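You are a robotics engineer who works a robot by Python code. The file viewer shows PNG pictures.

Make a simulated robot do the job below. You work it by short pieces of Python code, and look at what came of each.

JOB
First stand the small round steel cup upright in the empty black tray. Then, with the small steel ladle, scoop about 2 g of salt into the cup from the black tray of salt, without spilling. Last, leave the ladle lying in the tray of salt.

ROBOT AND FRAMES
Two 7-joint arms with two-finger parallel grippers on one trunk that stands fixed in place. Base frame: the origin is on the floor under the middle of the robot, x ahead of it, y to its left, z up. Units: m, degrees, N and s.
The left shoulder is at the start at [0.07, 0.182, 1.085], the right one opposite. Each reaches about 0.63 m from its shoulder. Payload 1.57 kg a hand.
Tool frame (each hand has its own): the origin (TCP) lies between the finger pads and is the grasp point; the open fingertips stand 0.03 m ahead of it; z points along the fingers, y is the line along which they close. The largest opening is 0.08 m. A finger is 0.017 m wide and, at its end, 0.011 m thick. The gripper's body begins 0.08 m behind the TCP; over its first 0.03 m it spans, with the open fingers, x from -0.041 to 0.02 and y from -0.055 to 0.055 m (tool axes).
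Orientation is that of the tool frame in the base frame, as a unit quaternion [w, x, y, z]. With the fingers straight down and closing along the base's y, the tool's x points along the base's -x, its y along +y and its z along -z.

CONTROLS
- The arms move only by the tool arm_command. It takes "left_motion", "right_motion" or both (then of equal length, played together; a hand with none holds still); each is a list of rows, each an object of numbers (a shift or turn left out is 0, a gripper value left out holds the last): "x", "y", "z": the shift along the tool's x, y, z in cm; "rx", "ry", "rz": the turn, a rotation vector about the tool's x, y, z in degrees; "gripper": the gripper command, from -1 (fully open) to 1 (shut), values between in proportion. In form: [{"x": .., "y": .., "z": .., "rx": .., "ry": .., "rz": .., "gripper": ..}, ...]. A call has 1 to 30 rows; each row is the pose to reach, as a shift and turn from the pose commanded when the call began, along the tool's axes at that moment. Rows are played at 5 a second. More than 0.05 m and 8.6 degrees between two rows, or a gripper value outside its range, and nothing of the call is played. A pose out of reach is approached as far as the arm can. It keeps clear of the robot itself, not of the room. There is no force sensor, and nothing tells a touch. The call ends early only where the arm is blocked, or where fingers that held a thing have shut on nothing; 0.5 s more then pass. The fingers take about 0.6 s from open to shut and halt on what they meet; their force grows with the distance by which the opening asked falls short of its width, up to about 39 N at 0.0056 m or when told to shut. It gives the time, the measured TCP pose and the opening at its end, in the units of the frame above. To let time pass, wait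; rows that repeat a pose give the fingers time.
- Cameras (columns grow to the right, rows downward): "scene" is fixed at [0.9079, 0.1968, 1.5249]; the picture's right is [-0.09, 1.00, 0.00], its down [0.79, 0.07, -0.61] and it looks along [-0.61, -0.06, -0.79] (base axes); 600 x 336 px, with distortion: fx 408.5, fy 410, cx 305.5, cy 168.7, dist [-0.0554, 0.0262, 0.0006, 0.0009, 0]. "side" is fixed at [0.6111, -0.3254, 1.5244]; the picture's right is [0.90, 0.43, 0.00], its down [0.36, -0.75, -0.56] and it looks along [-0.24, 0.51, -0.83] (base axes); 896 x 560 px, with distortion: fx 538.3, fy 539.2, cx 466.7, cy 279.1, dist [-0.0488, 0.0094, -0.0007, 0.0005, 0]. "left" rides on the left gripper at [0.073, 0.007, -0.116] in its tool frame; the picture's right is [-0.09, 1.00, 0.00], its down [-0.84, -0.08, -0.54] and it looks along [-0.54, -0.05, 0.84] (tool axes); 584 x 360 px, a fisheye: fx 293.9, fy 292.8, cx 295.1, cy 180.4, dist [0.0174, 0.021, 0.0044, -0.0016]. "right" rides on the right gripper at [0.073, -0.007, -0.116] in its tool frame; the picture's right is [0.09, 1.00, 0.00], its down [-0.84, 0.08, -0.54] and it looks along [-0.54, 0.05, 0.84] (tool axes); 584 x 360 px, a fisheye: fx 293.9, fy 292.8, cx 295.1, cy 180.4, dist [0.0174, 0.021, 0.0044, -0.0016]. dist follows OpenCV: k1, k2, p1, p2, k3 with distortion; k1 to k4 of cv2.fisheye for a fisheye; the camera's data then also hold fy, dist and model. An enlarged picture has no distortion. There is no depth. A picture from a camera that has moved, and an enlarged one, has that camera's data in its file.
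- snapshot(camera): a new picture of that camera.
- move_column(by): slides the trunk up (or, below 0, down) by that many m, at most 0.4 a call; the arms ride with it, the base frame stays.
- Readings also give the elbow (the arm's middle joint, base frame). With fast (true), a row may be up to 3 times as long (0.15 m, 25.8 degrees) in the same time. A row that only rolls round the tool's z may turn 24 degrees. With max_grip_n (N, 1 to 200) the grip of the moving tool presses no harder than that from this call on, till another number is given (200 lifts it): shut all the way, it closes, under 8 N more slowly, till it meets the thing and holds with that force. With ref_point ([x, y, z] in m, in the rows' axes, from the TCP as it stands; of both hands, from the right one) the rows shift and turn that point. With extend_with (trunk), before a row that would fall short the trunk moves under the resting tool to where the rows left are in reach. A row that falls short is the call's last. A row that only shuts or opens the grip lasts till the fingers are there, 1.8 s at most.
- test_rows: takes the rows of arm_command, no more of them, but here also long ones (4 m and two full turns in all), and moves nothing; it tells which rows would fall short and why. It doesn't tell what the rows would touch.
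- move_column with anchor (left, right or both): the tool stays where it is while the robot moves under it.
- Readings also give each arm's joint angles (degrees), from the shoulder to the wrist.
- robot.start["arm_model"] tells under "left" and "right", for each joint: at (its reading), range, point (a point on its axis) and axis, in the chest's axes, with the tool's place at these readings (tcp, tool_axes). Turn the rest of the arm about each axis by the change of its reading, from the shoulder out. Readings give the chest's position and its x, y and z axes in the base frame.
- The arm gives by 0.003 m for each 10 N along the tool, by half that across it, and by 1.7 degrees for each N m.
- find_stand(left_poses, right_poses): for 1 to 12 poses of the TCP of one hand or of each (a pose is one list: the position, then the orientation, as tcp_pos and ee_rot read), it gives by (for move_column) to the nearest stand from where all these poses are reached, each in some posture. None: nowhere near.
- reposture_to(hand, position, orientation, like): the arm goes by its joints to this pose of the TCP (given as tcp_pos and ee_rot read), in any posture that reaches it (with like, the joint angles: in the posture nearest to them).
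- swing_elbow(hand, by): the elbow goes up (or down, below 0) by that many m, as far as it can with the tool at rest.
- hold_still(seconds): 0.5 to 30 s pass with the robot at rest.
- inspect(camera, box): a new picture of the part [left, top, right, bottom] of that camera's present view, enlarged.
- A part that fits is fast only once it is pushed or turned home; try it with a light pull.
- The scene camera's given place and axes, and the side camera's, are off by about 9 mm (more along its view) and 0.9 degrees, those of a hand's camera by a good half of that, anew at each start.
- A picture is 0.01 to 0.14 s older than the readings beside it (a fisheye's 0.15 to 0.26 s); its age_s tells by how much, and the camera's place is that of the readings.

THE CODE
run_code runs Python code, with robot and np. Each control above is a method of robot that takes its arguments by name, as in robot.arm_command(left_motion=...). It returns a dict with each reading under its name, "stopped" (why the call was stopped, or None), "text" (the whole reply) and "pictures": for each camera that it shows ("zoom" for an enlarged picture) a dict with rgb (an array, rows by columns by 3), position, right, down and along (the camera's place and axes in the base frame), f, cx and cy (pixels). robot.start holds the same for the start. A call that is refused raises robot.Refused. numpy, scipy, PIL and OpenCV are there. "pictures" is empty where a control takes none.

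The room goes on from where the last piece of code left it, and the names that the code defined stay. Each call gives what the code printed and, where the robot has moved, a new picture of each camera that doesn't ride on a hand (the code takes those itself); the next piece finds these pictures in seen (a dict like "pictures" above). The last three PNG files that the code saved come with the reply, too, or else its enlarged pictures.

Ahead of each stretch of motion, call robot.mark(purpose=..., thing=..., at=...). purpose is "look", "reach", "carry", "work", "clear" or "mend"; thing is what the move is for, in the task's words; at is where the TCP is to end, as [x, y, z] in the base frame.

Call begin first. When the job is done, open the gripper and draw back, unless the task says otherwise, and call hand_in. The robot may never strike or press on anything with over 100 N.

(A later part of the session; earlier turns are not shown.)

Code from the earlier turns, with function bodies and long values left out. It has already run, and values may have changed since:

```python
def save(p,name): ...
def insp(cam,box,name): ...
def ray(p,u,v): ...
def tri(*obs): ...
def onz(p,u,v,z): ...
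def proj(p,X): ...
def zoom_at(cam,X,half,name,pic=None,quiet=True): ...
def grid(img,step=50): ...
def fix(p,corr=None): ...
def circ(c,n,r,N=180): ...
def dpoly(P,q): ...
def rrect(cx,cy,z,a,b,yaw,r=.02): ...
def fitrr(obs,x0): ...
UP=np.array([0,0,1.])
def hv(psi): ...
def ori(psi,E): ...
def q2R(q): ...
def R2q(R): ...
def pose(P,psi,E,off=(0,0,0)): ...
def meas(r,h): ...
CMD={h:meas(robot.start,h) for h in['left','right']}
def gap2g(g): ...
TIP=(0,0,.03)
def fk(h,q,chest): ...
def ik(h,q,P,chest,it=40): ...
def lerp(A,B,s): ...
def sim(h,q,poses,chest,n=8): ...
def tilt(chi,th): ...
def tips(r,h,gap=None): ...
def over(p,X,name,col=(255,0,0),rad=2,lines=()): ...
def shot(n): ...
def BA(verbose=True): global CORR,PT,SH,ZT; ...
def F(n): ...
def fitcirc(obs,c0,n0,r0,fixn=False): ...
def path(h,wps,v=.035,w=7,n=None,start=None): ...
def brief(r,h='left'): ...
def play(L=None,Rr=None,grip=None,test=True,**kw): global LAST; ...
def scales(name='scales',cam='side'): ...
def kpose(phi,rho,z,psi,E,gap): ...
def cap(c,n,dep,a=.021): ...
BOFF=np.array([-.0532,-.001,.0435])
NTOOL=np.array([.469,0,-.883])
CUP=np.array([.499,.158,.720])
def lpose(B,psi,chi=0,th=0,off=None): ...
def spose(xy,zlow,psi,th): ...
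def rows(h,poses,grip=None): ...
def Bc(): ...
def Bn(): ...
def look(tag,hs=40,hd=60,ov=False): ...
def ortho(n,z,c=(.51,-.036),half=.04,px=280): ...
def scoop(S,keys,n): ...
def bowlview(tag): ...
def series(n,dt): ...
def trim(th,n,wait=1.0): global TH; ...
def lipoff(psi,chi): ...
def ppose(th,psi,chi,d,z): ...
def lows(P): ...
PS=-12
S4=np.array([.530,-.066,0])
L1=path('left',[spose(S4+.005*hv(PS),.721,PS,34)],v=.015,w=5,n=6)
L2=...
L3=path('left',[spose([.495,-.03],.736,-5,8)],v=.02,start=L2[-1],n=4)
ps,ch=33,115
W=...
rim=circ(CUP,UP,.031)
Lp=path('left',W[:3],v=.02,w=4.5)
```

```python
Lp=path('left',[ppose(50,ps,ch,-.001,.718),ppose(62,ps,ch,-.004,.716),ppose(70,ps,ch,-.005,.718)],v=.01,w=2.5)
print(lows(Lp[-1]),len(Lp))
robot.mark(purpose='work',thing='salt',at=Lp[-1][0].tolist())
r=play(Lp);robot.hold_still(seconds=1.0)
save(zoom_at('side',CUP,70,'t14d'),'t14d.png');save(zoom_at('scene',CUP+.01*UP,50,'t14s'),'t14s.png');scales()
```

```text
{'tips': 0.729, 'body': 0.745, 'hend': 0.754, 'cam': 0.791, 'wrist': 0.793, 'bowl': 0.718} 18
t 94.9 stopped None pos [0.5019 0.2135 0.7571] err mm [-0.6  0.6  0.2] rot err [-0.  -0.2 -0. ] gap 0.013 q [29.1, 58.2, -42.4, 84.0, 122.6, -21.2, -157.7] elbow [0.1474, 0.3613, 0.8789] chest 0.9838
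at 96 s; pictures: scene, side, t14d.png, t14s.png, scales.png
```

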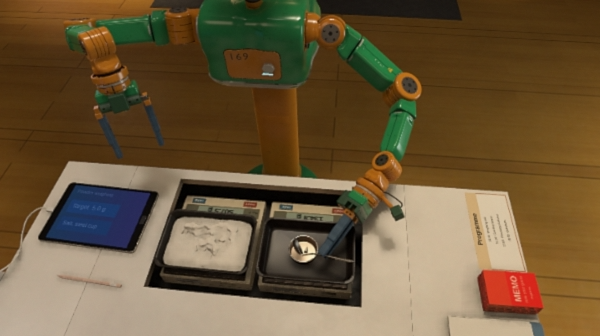

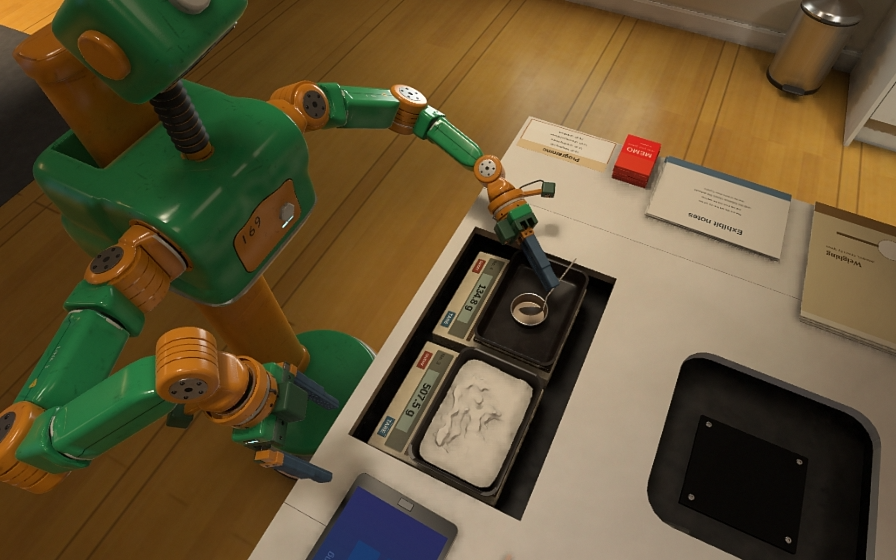

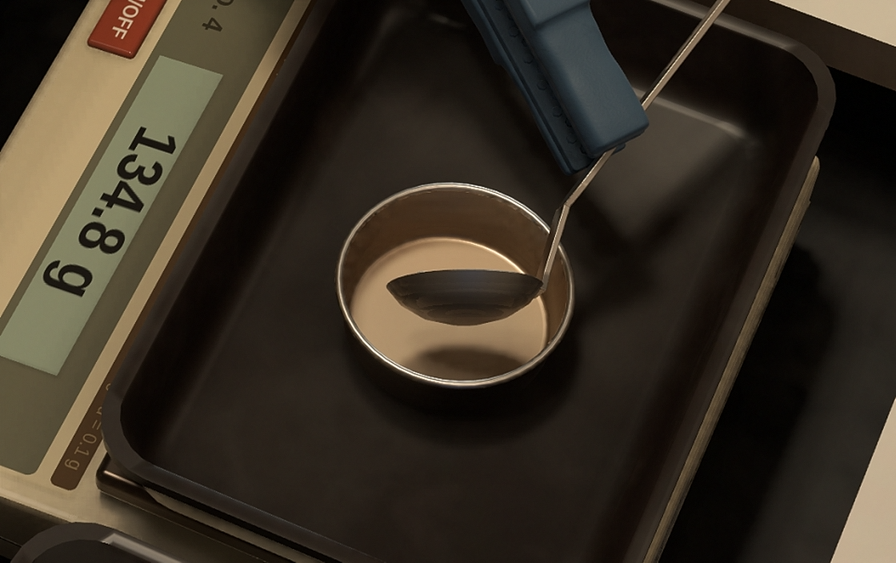

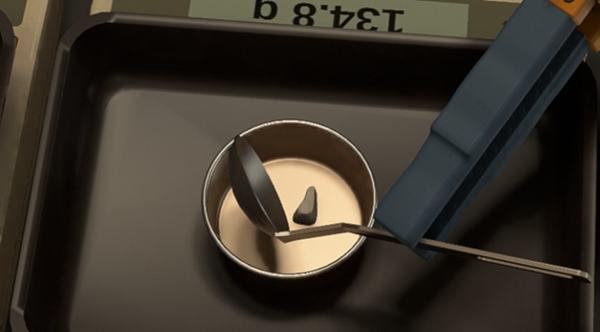

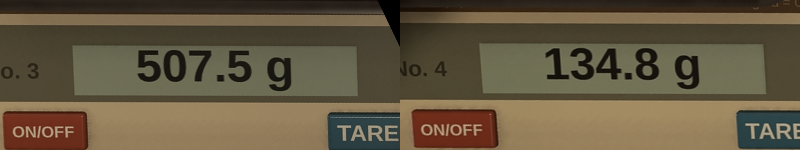

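```python
save(zoom_at('left',Bc(),60,'t14l'),'t14l.png')
over(zoom_at('side',[.5,-.05,.70],130,'Sd3'),np.array([[x,y,.713] for x in(.47,.5,.53) for y in(-.12,-.09,-.06,-.03,0)]),'Sd3')
```

```text
at 96 s; pictures: t14l.png, Sd3.png
```

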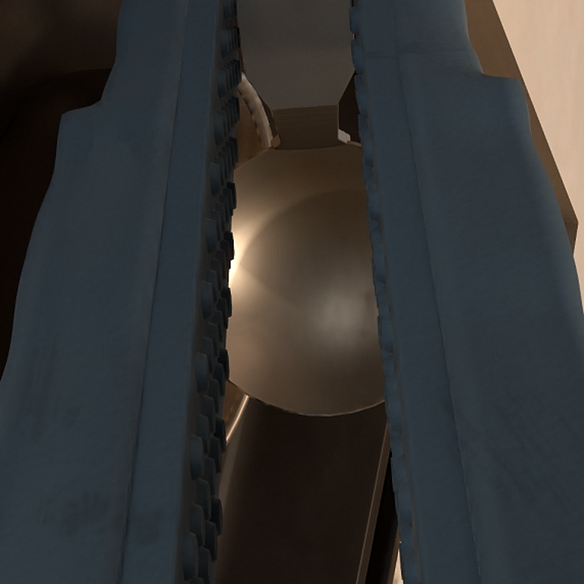

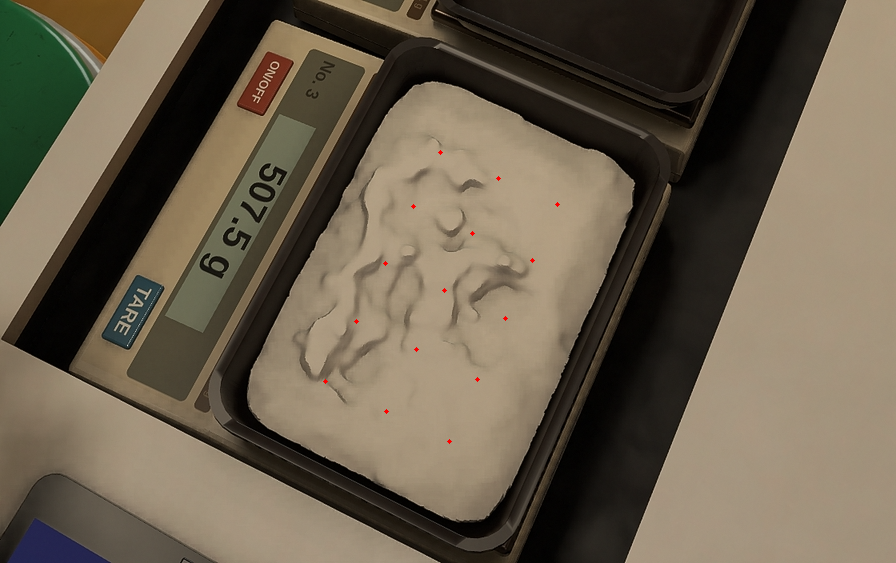

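```python
PS=0;S5=np.array([.532,-.002,0])
L1=path('left',[ppose(55,ps,ch,-.008,.74),lpose([.51,.07,.765],15,150,35),spose(S5+.005*hv(PS)+[0,.008,0],.738,PS,38),spose(S5+.005*hv(PS),.721,PS,40)],v=.025,w=6)
L2=scoop(S5,[(0,-.005,.721,40),(2,-.004,.714,41),(4,-.002,.7092,40),(6,.0005,.7092,31),(10,.003,.714,18),(13,.006,.728,12)],13)
print(len(L1))
robot.mark(purpose='work',thing='salt',at=L2[-1][0].tolist())
if len(L1+L2)<=30:r=play(L1+L2)
else:play(L1);r=play(L2)
robot.hold_still(seconds=1.0)
bowlview('t15');scales()
```

```text
17
t 103.1 stopped None pos [ 0.5422 -0.0018  0.8069] err mm [0.1 1.2 0.5] rot err [0.  0.1 0. ] gap 0.013 q [82.4, 1.1, -81.3, 62.8, 43.7, -74.9, -115.5] elbow [0.2874, 0.1644, 0.9583] chest 0.9845
at 104 s; pictures: scene, side, t15b.png, scales.png
```

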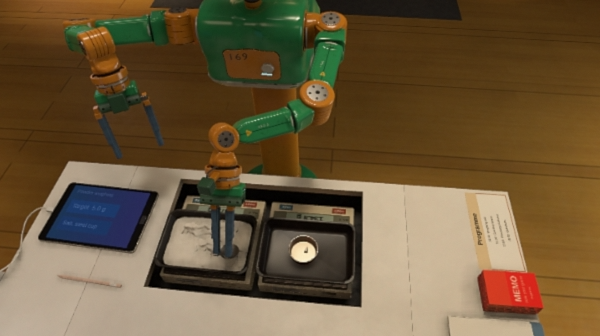

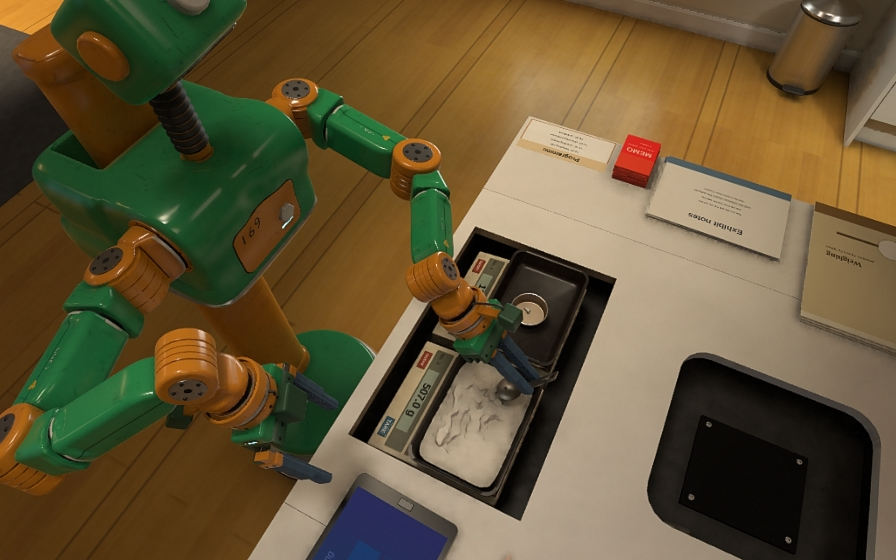

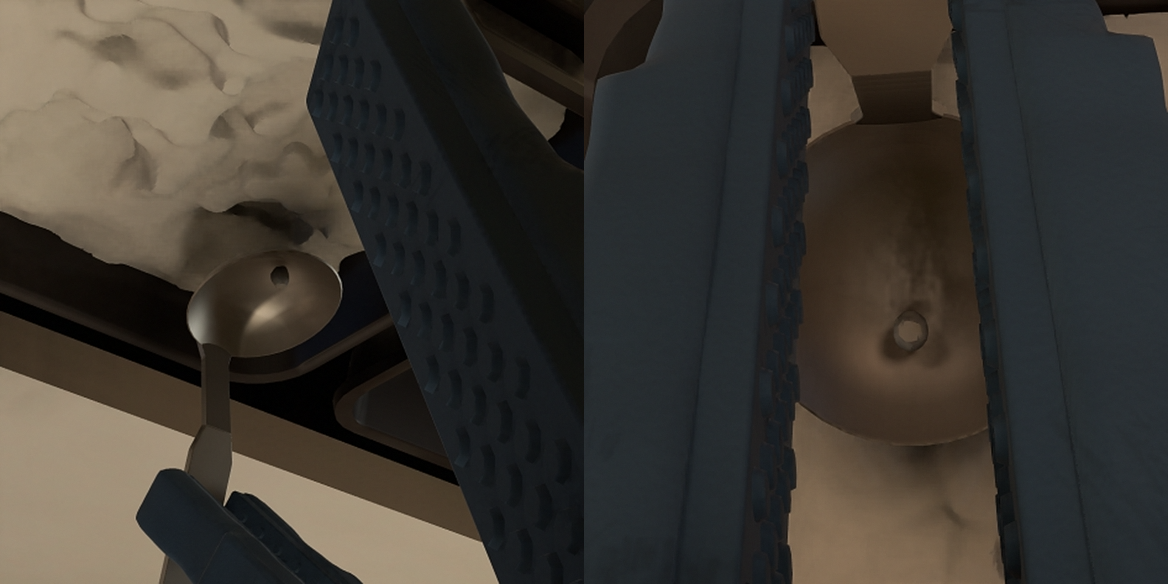

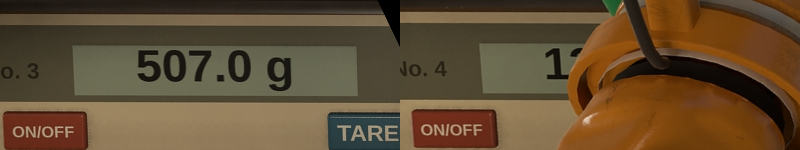

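```python
Lp=path('left',[spose([.53,-.015],.725,-3,45),spose([.53,-.02],.725,-4,55)],v=.01,w=5)
robot.mark(purpose='work',thing='salt',at=Lp[-1][0].tolist())
r=play(Lp);robot.hold_still(seconds=1.0)
bowlview('t16');scales();save(zoom_at('side',CUP,60,'t16d'),'t16d.png')
```

```text
t 106.5 stopped None pos [ 0.5072 -0.0188  0.7998] err mm [ 1.   0.5 -0.5] rot err [ 0.1 -0.1 -0.1] gap 0.013 q [66.6, 7.1, -104.3, 88.5, -18.9, -82.1, -74.3] elbow [0.2662, 0.1866, 0.8908] chest 0.9845
at 108 s; pictures: scene, side, t16b.png, scales.png, t16d.png
```

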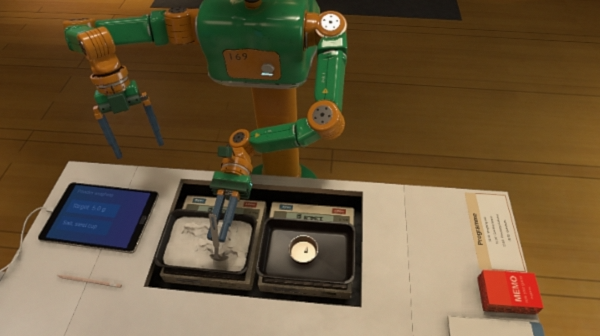

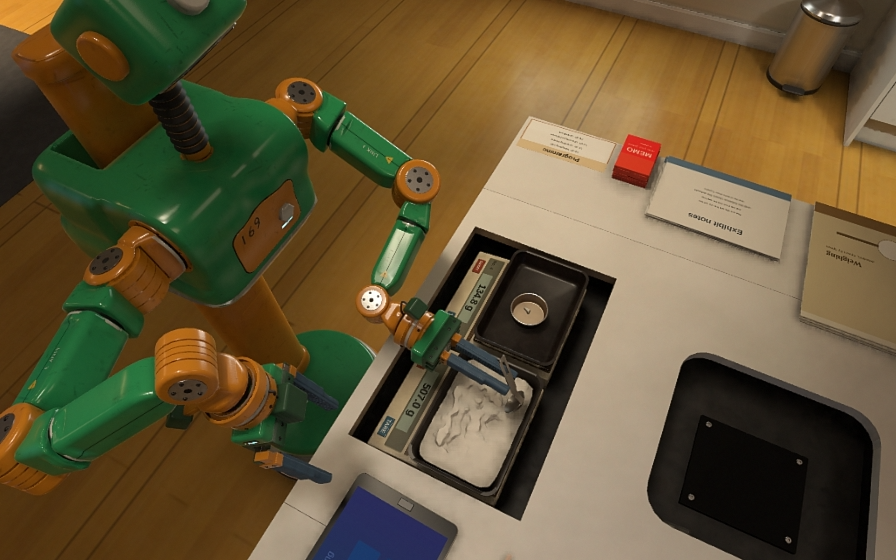

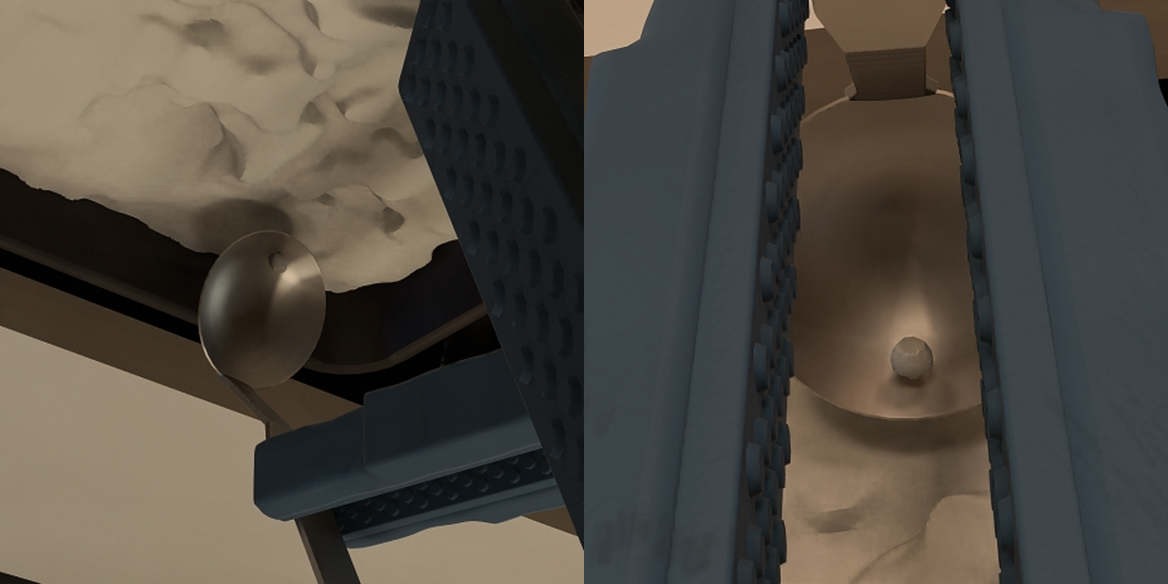

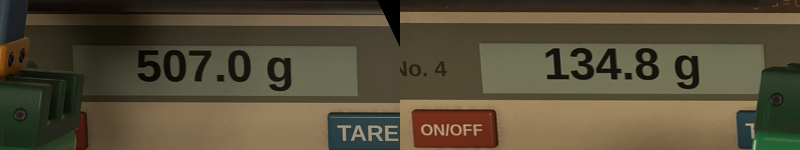

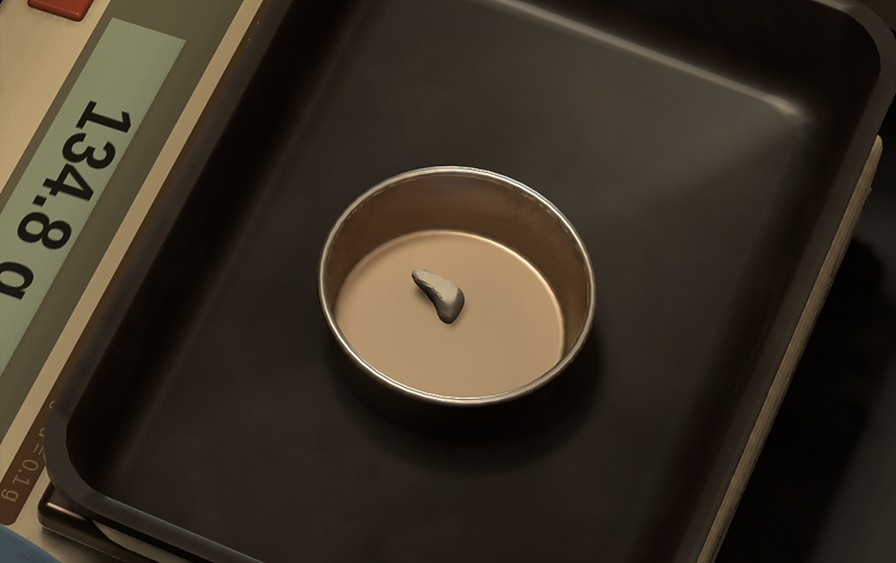

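```python
Lp=[spose([.53,-.02],.725,-4,t) for t in(57,59,60.5,58,53)]
r=play(Lp);robot.hold_still(seconds=1.0)
bowlview('t17');scales()
```

```text
t 109.4 stopped None pos [ 0.5088 -0.0186  0.8008] err mm [ 0.8  0.9 -0.3] rot err [-0.2  0.  -0.1] gap 0.013 q [67.9, 7.2, -103.9, 88.9, -15.6, -81.5, -74.8] elbow [0.2702, 0.189, 0.8972] chest 0.9861
at 111 s; pictures: scene, side, t17b.png, scales.png
```

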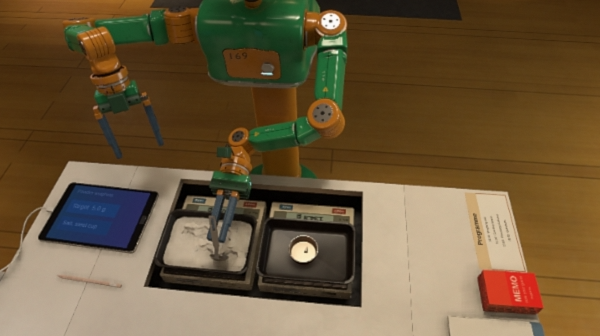

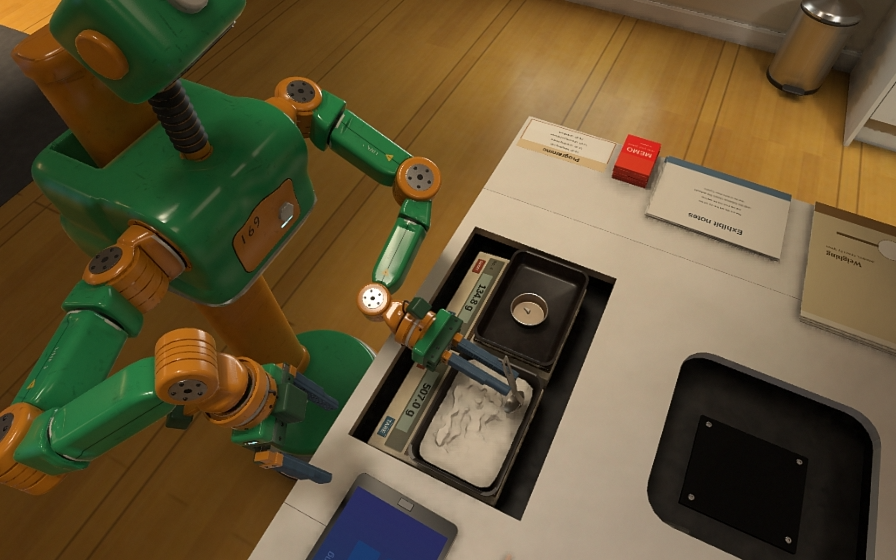

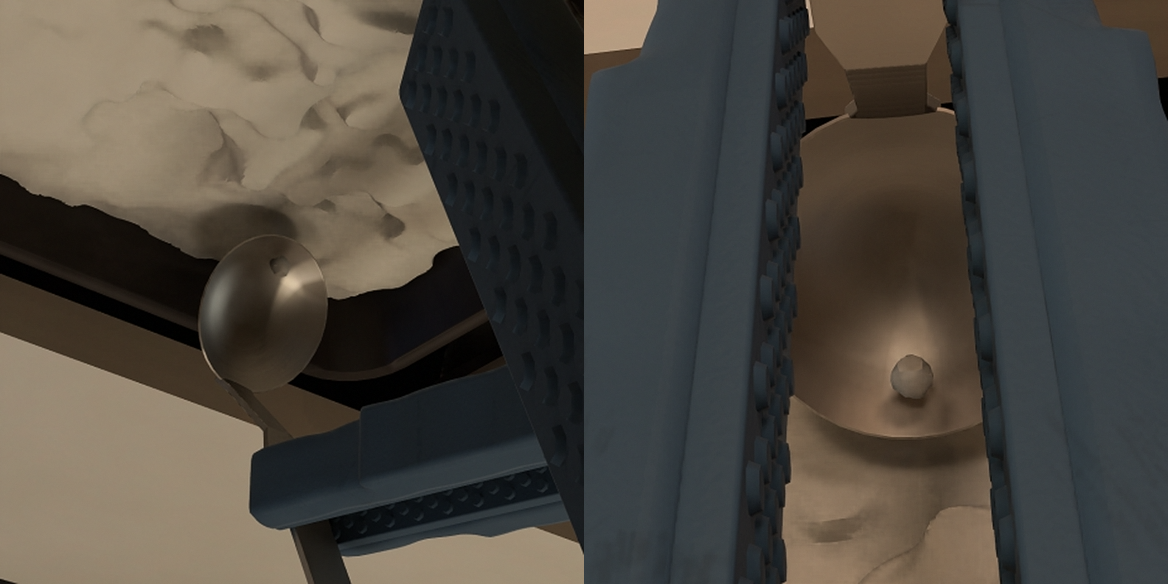

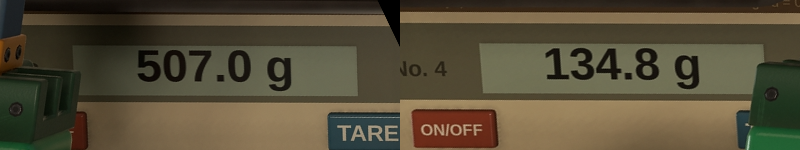

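```python
Lp=[spose([.53,-.02],z,-4,t) for t,z in[(57,.725),(61,.726),(63,.727),(64.2,.727),(65,.727)]]
print(lows(Lp[-1]))
r=play(Lp);robot.hold_still(seconds=1.2)
bowlview('t17');scales()
```

```text
{'tips': 0.791, 'body': 0.749, 'hend': 0.861, 'cam': 0.851, 'wrist': 0.746, 'bowl': 0.728}
t 112.1 stopped None pos [ 0.4979 -0.0181  0.7976] err mm [-0.2  0.7  0.1] rot err [-0.2  0.2 -0.1] gap 0.013 q [62.4, 4.4, -110.2, 81.6, -31.7, -85.6, -65.6] elbow [0.2607, 0.1774, 0.8786] chest 0.9861
at 114 s; pictures: scene, side, t17b.png, scales.png
```

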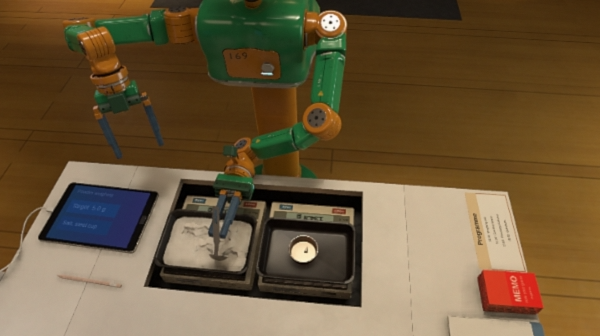

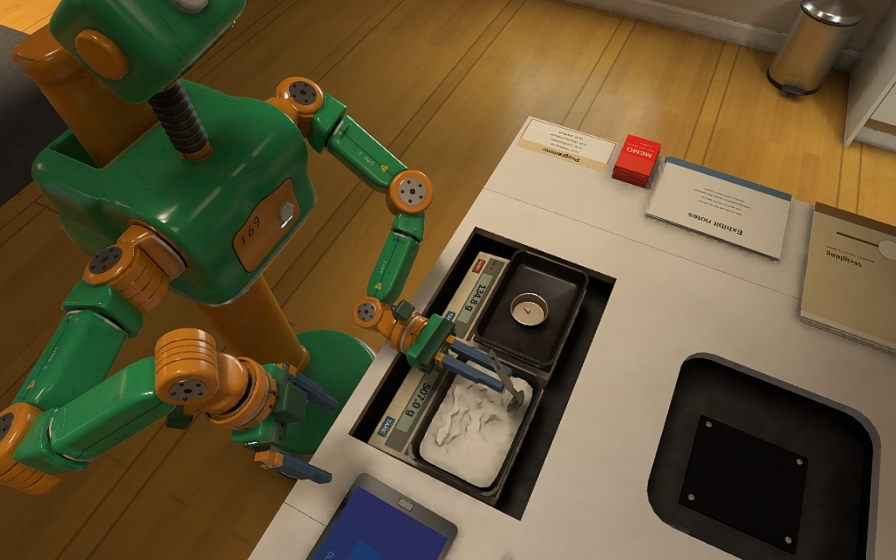

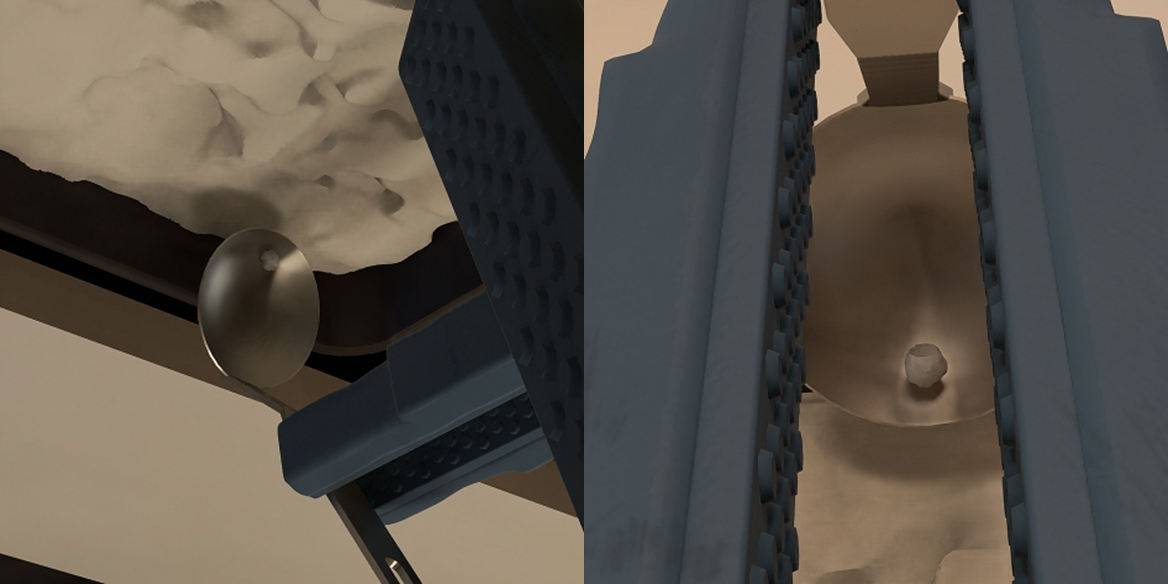

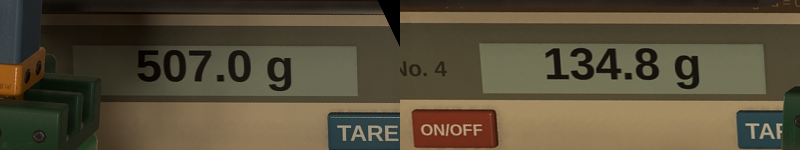

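```python
Lp=[spose([.53,-.02],.727+(t-65)*.003,-4,t) for t in(66,67,68,69,70)]
print(lows(Lp[-1]))
r=play(Lp);robot.hold_still(seconds=1.2)
bowlview('t17');scales()
```

```text
{'tips': 0.805, 'body': 0.749, 'hend': 0.873, 'cam': 0.852, 'wrist': 0.74, 'bowl': 0.743}
t 115.3 stopped None pos [ 0.4947 -0.0184  0.8094] err mm [ 0.3  0.1 -0.1] rot err [0.2 0.  0. ] gap 0.013 q [62.1, 3.8, -111.6, 80.7, -36.2, -88.2, -64.4] elbow [0.2571, 0.1792, 0.8773] chest 0.9861
at 117 s; pictures: scene, side, t17b.png, scales.png
```

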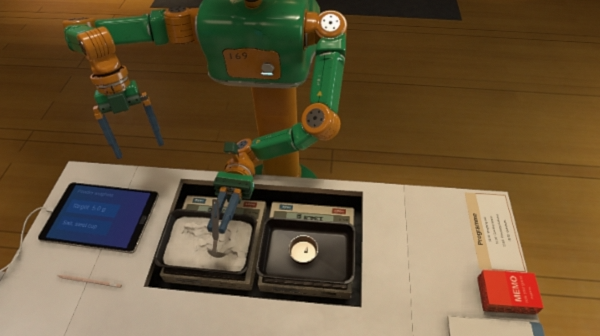

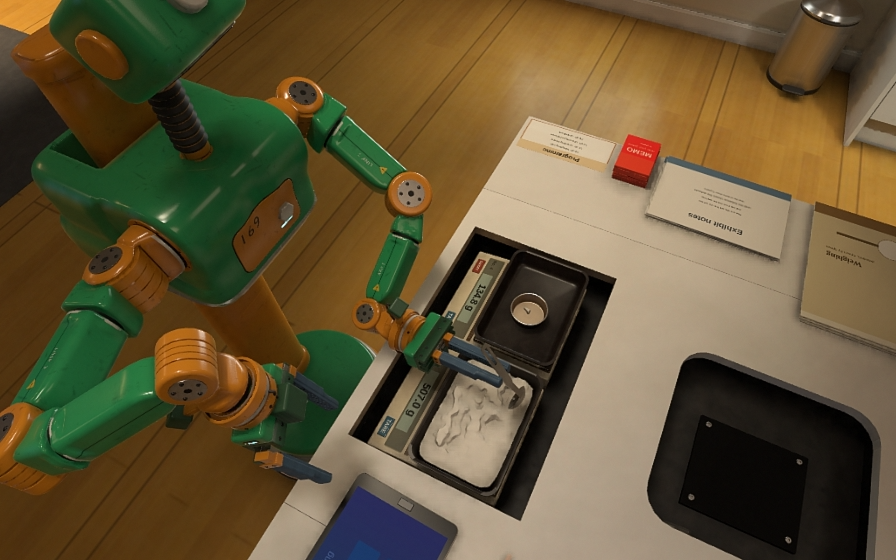

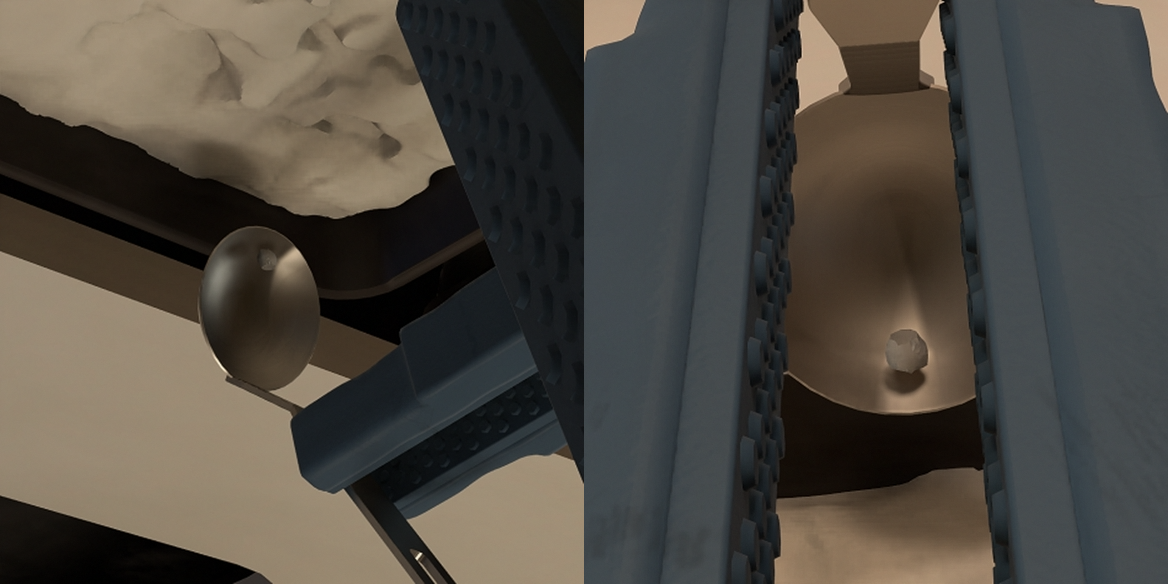

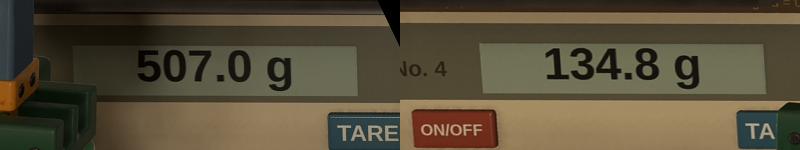

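```python
ps,ch=37,116
W=[lpose([.525,.01,.762],3,175,42),lpose([.51,.09,.757],22,150,28),ppose(36,ps,ch,.002,.73)]
L1=path('left',W,v=.02,w=6)
L2=path('left',[ppose(55,ps,ch,-.001,.719),ppose(68,ps,ch,-.004,.718),ppose(74,ps,ch,-.005,.722)],v=.01,w=3.5,start=L1[-1])
print(len(L1),len(L2),lows(L2[-1]),lows(L2[-4]))
print(robot.test_rows(left_motion=rows('left',W+[L2[-1],ppose(82,ps,ch,-.005,.732),ppose(90,ps,ch,-.005,.745)]))['text'])
robot.mark(purpose='carry',thing='salt',at=L1[-1][0].tolist())
play(L1)
robot.mark(purpose='work',thing='salt',at=L2[-1][0].tolist())
r=play(L2);robot.hold_still(seconds=1.0)
save(zoom_at('left',Bc(),60,'t18l'),'t18l.png');save(zoom_at('scene',CUP+.01*UP+[0,.03,0],70,'t18s'),'t18s.png');scales()
```

```text
17 13 {'tips': 0.729, 'body': 0.742, 'hend': 0.748, 'cam': 0.78, 'wrist': 0.785, 'bowl': 0.722} {'tips': 0.729, 'body': 0.753, 'hend': 0.754, 'cam': 0.799, 'wrist': 0.807, 'bowl': 0.718}
every row is in reach
t 120.5 stopped None pos [0.5107 0.1949 0.791 ] err mm [-0.7  2.4 -0.2] rot err [ 0.1 -0.   0.3] gap 0.013 q [66.7, 52.7, -65.3, 95.1, 61.3, -59.6, -92.0] elbow [0.2119, 0.3447, 0.9325] chest 0.9839
t 124.1 stopped None pos [0.4996 0.2151 0.7551] err mm [-0.5 -0.5 -0.6] rot err [0.  0.1 0. ] gap 0.013 q [24.0, 56.8, -36.5, 84.3, 123.8, -21.7, -156.6] elbow [0.1387, 0.358, 0.8721] chest 0.9839
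at 125 s; pictures: scene, side, t18l.png, t18s.png, scales.png
```

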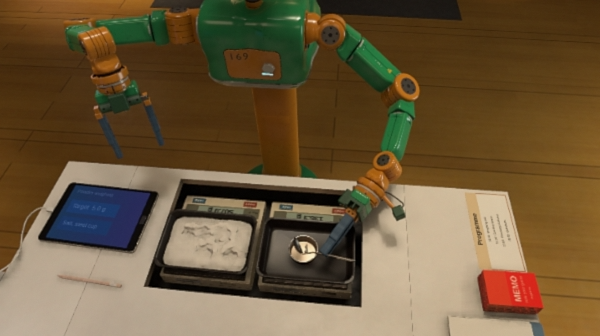

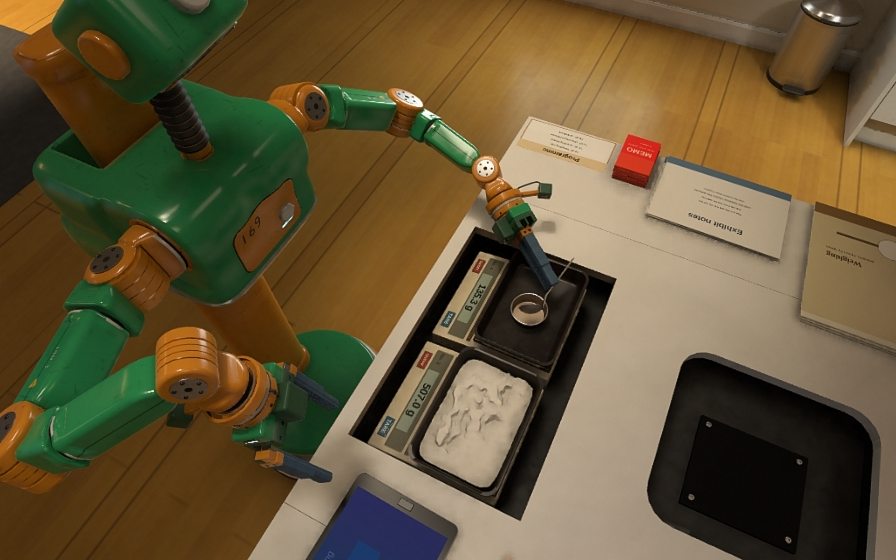

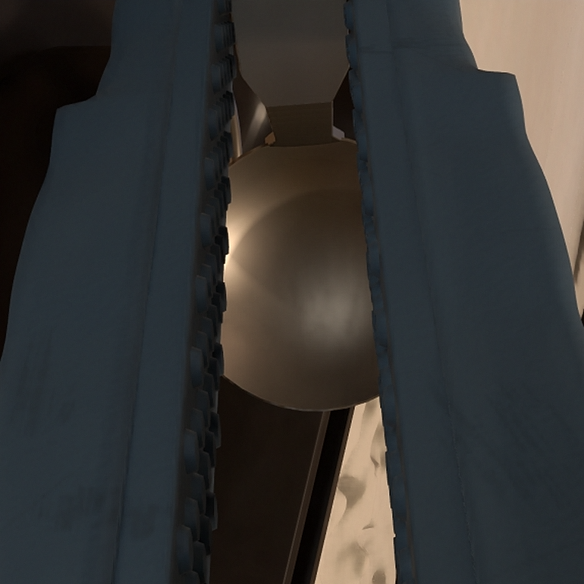

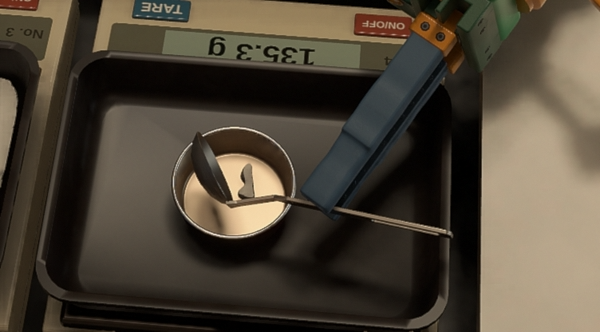

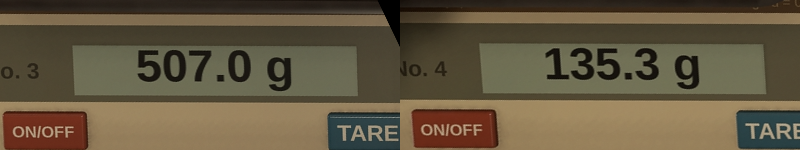

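```python
A=CMD['left'];fin=pose([.496,-.059,.7195],121,62,TIP)
tA=A[0]+A[1].apply(TIP)
def tp(t,s):R=lerp(A,fin,s)[1];return (np.array(t)-R.apply(TIP),R)
W=[tp(tA+[0,-.005,.03],.1),tp([.505,.09,.785],.55),tp([.497,-.04,.76],.95),tp([.496,-.059,.735],1),fin]
Lp=path('left',W,v=.025,w=7);print(len(Lp))
print(robot.test_rows(left_motion=rows('left',Lp))['text'])
sim('left',LAST['left_joint angles'],W,np.array([.003,.002,.984]))
for w in Lp[::2]:print(np.round(w[0]+w[1].apply(BOFF),3),lows(w))
```

```text
16
every row is in reach
[0.5005 0.2095 0.788 ] [  45.   67.  -60.   94.  106.  -15. -118.] 0.0 elbow [0.15 0.38 0.92] wrist [0.34  0.315 0.873] 0.32
[0.4876 0.1017 0.8065] [ 66.  46. -65. 103.  61. -58. -31.] 0.0 elbow [0.23 0.33 0.93] wrist [0.366 0.184 0.957] 0.297
[ 0.4885 -0.0282  0.7862] [ 75.   8. -66.  63.  69. -73. -12.] 0.0 elbow [0.28 0.19 0.94] wrist [0.429 0.055 0.97 ] 0.381
[ 0.4887 -0.0469  0.7615] [ 74.   1. -66.  52.  69. -70. -14.] 0.0 elbow [0.28 0.17 0.93] wrist [0.438 0.038 0.947] 0.397
[ 0.4887 -0.0469  0.746 ] [ 72.   1. -67.  51.  69. -68. -15.] 0.0 elbow [0.28 0.17 0.92] wrist [0.438 0.038 0.931] 0.399
[0.505 0.147 0.755] {'tips': 0.74, 'body': 0.755, 'hend': 0.758, 'cam': 0.791, 'wrist': 0.801, 'bowl': 0.734}
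[0.508 0.134 0.783] {'tips': 0.762, 'body': 0.79, 'hend': 0.776, 'cam': 0.818, 'wrist': 0.849, 'bowl': 0.763}
[0.508 0.097 0.793] {'tips': 0.769, 'body': 0.81, 'hend': 0.778, 'cam': 0.831, 'wrist': 0.883, 'bowl': 0.774}
[0.507 0.051 0.798] {'tips': 0.771, 'body': 0.827, 'hend': 0.777, 'cam': 0.841, 'wrist': 0.91, 'bowl': 0.779}
[0.512 0.006 0.797] {'tips': 0.77, 'body': 0.839, 'hend': 0.773, 'cam': 0.847, 'wrist': 0.926, 'bowl': 0.778}
[ 0.517 -0.044  0.789] {'tips': 0.765, 'body': 0.844, 'hend': 0.767, 'cam': 0.849, 'wrist': 0.933, 'bowl': 0.77}
[ 0.521 -0.086  0.774] {'tips': 0.755, 'body': 0.844, 'hend': 0.757, 'cam': 0.847, 'wrist': 0.93, 'bowl': 0.757}
[ 0.523 -0.105  0.741] {'tips': 0.724, 'body': 0.816, 'hend': 0.726, 'cam': 0.818, 'wrist': 0.9, 'bowl': 0.724}
at 125 s; pictures: scene, side
```

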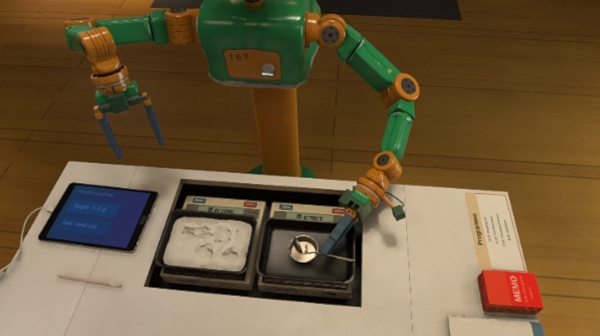

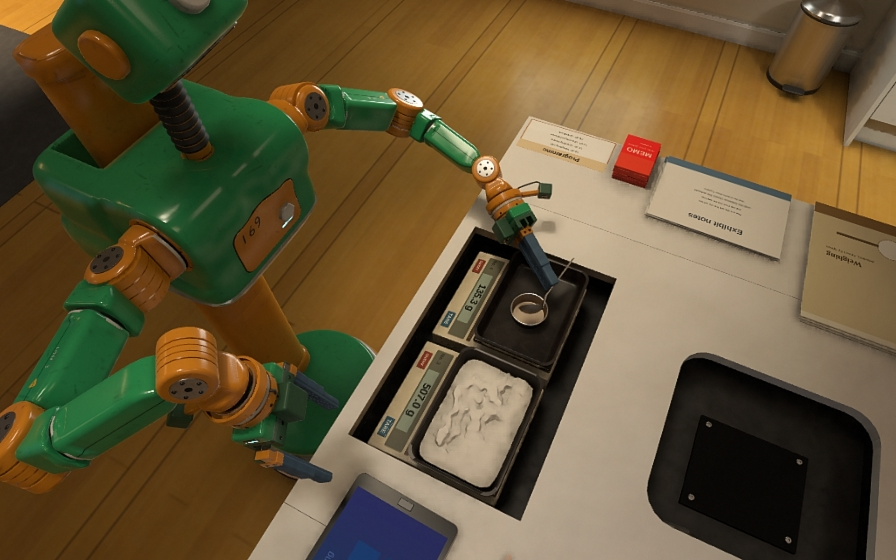

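```python
Lp=path('left',W[:-1]+[pose([.496,-.059,.726],121,62,TIP)],v=.025,w=7,n=17)+[pose([.496,-.059,z],121,62,TIP) for z in(.722,.7198,.7187)]
robot.mark(purpose='carry',thing='small steel ladle',at=Lp[-1][0].tolist())
r=play(Lp)
save(zoom_at('side',[.5,-.05,.70],130,'t19d'),'t19d.png');save(zoom_at('scene',[.5,-.05,.70],68,'t19s'),'t19s.png');save(zoom_at('right',[.5,-.06,.72],90,'t19r'),'t19r.png')
```

```text
t 130.0 stopped None pos [ 0.489  -0.0473  0.744 ] err mm [ 0.3 -0.4 -1.2] rot err [ 0.3 -0.  -0.2] gap 0.013 q [72.5, 2.6, -69.9, 53.0, 70.9, -66.7, -14.1] elbow [0.2819, 0.1693, 0.9283] chest 0.9851
at 134 s; pictures: scene, side, t19d.png, t19s.png, t19r.png
```

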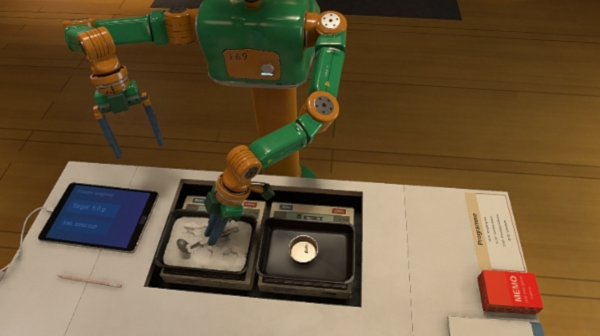

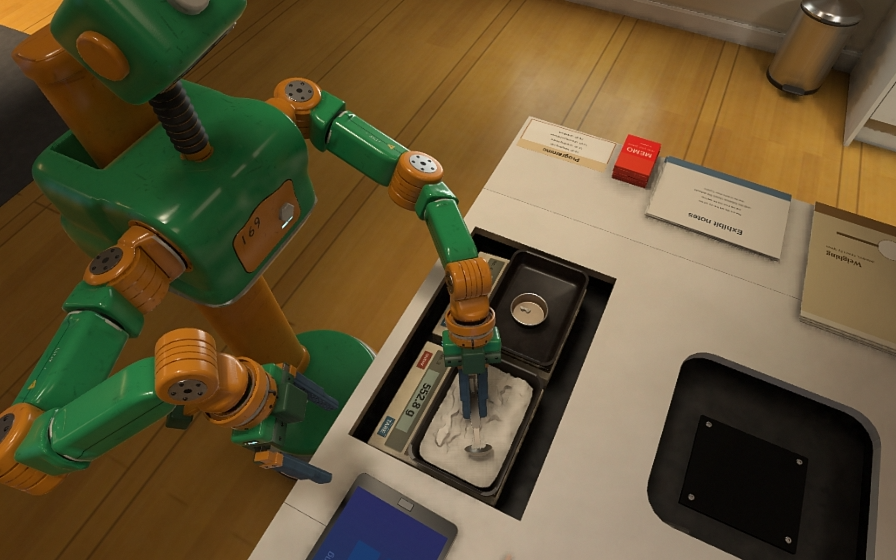

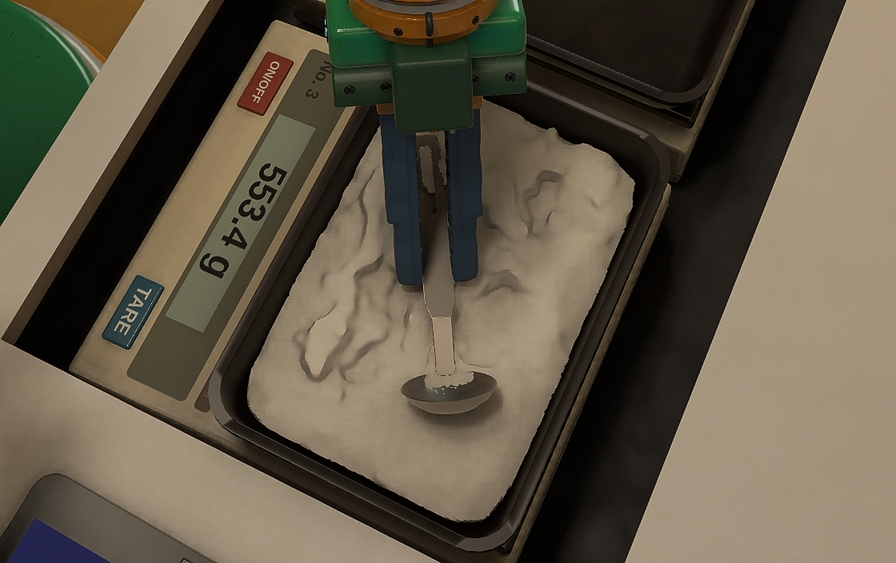

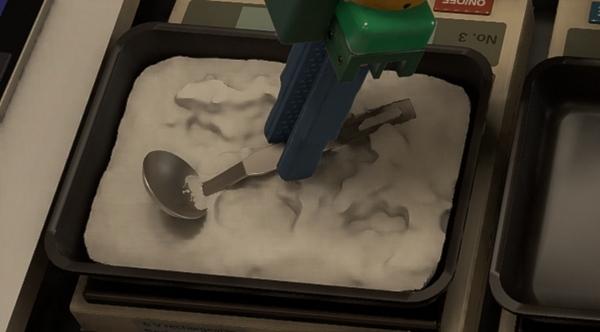

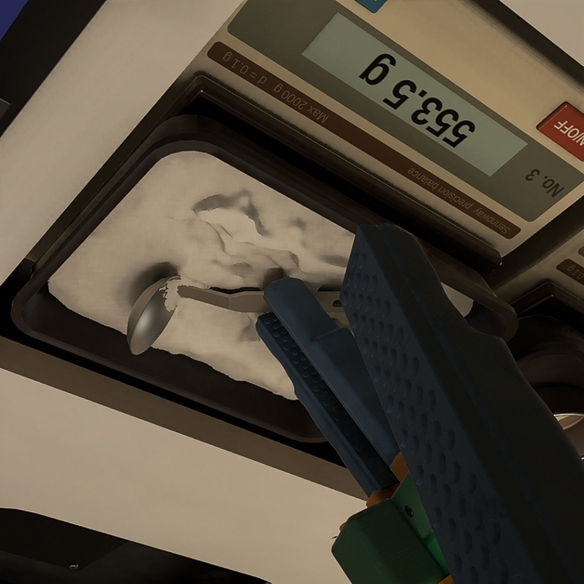

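```python
end=(np.array([.42,.07,.87]),ori(130,62))
robot.mark(purpose='clear',thing='small steel ladle',at=end[0].tolist())
play([CMD['left']],grip=gap2g(.022),max_grip_n=200,test=False)
Lp=path('left',[pose([.493,-.054,.745],121,62,TIP),end],v=.025)
r=play(Lp,grip=np.interp(np.arange(len(Lp)),[0,2,6],gap2g([.022,.028,.08])))
scales()
save(zoom_at('side',[.5,.05,.70],220,'t20d'),'t20d.png');save(zoom_at('scene',[.48,.05,.70],125,'t20s'),'t20s.png')
```

```text
t 135.1 stopped None pos [ 0.4892 -0.0475  0.7445] err mm [ 0.5 -0.6 -0.7] rot err [0.2 0.1 0. ] gap 0.0219 q [72.7, 2.5, -69.9, 53.0, 70.7, -66.9, -13.4] elbow [0.2806, 0.1687, 0.9255] chest 0.9851
t 138.3 stopped None pos [0.4196 0.0718 0.8693] err mm [-0.4  1.8 -0.7] rot err [ 0.3 -0.2  0.1] gap 0.0801 q [81.8, 37.9, -60.3, 104.1, 82.3, -88.2, 12.9] elbow [0.2551, 0.3035, 0.9703] chest 0.9852
at 138 s; pictures: scene, side, scales.png, t20d.png, t20s.png
```

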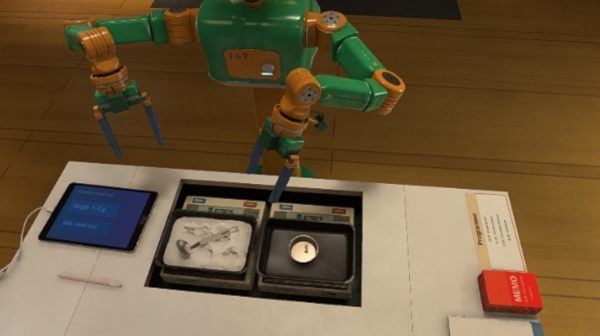

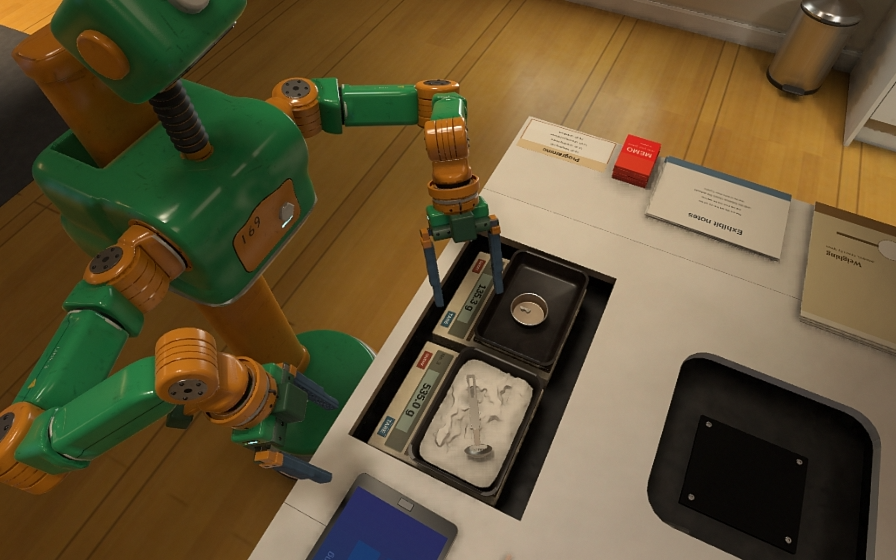

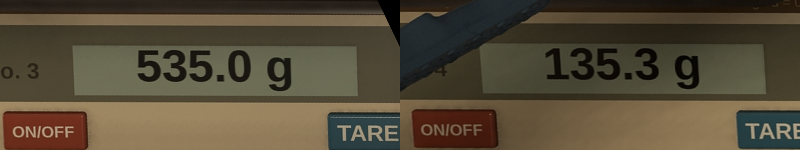

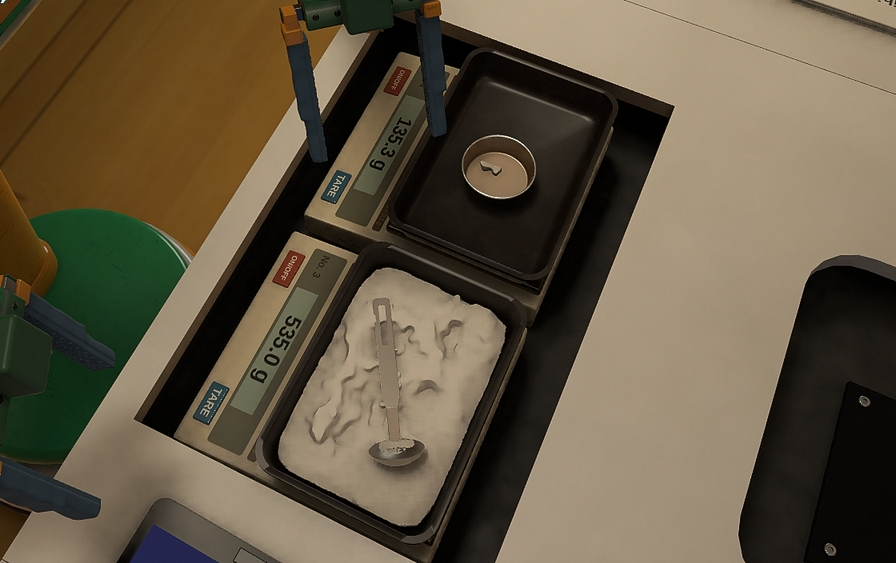

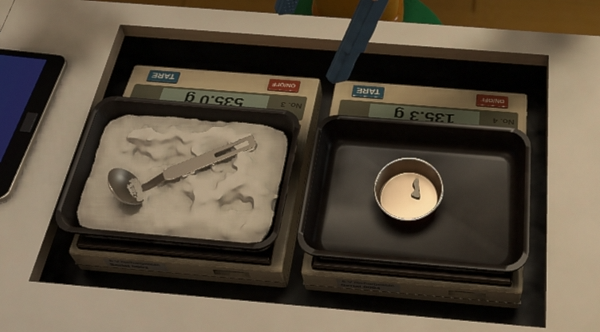

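Request:
hand_in()

```text
Handed in.
```

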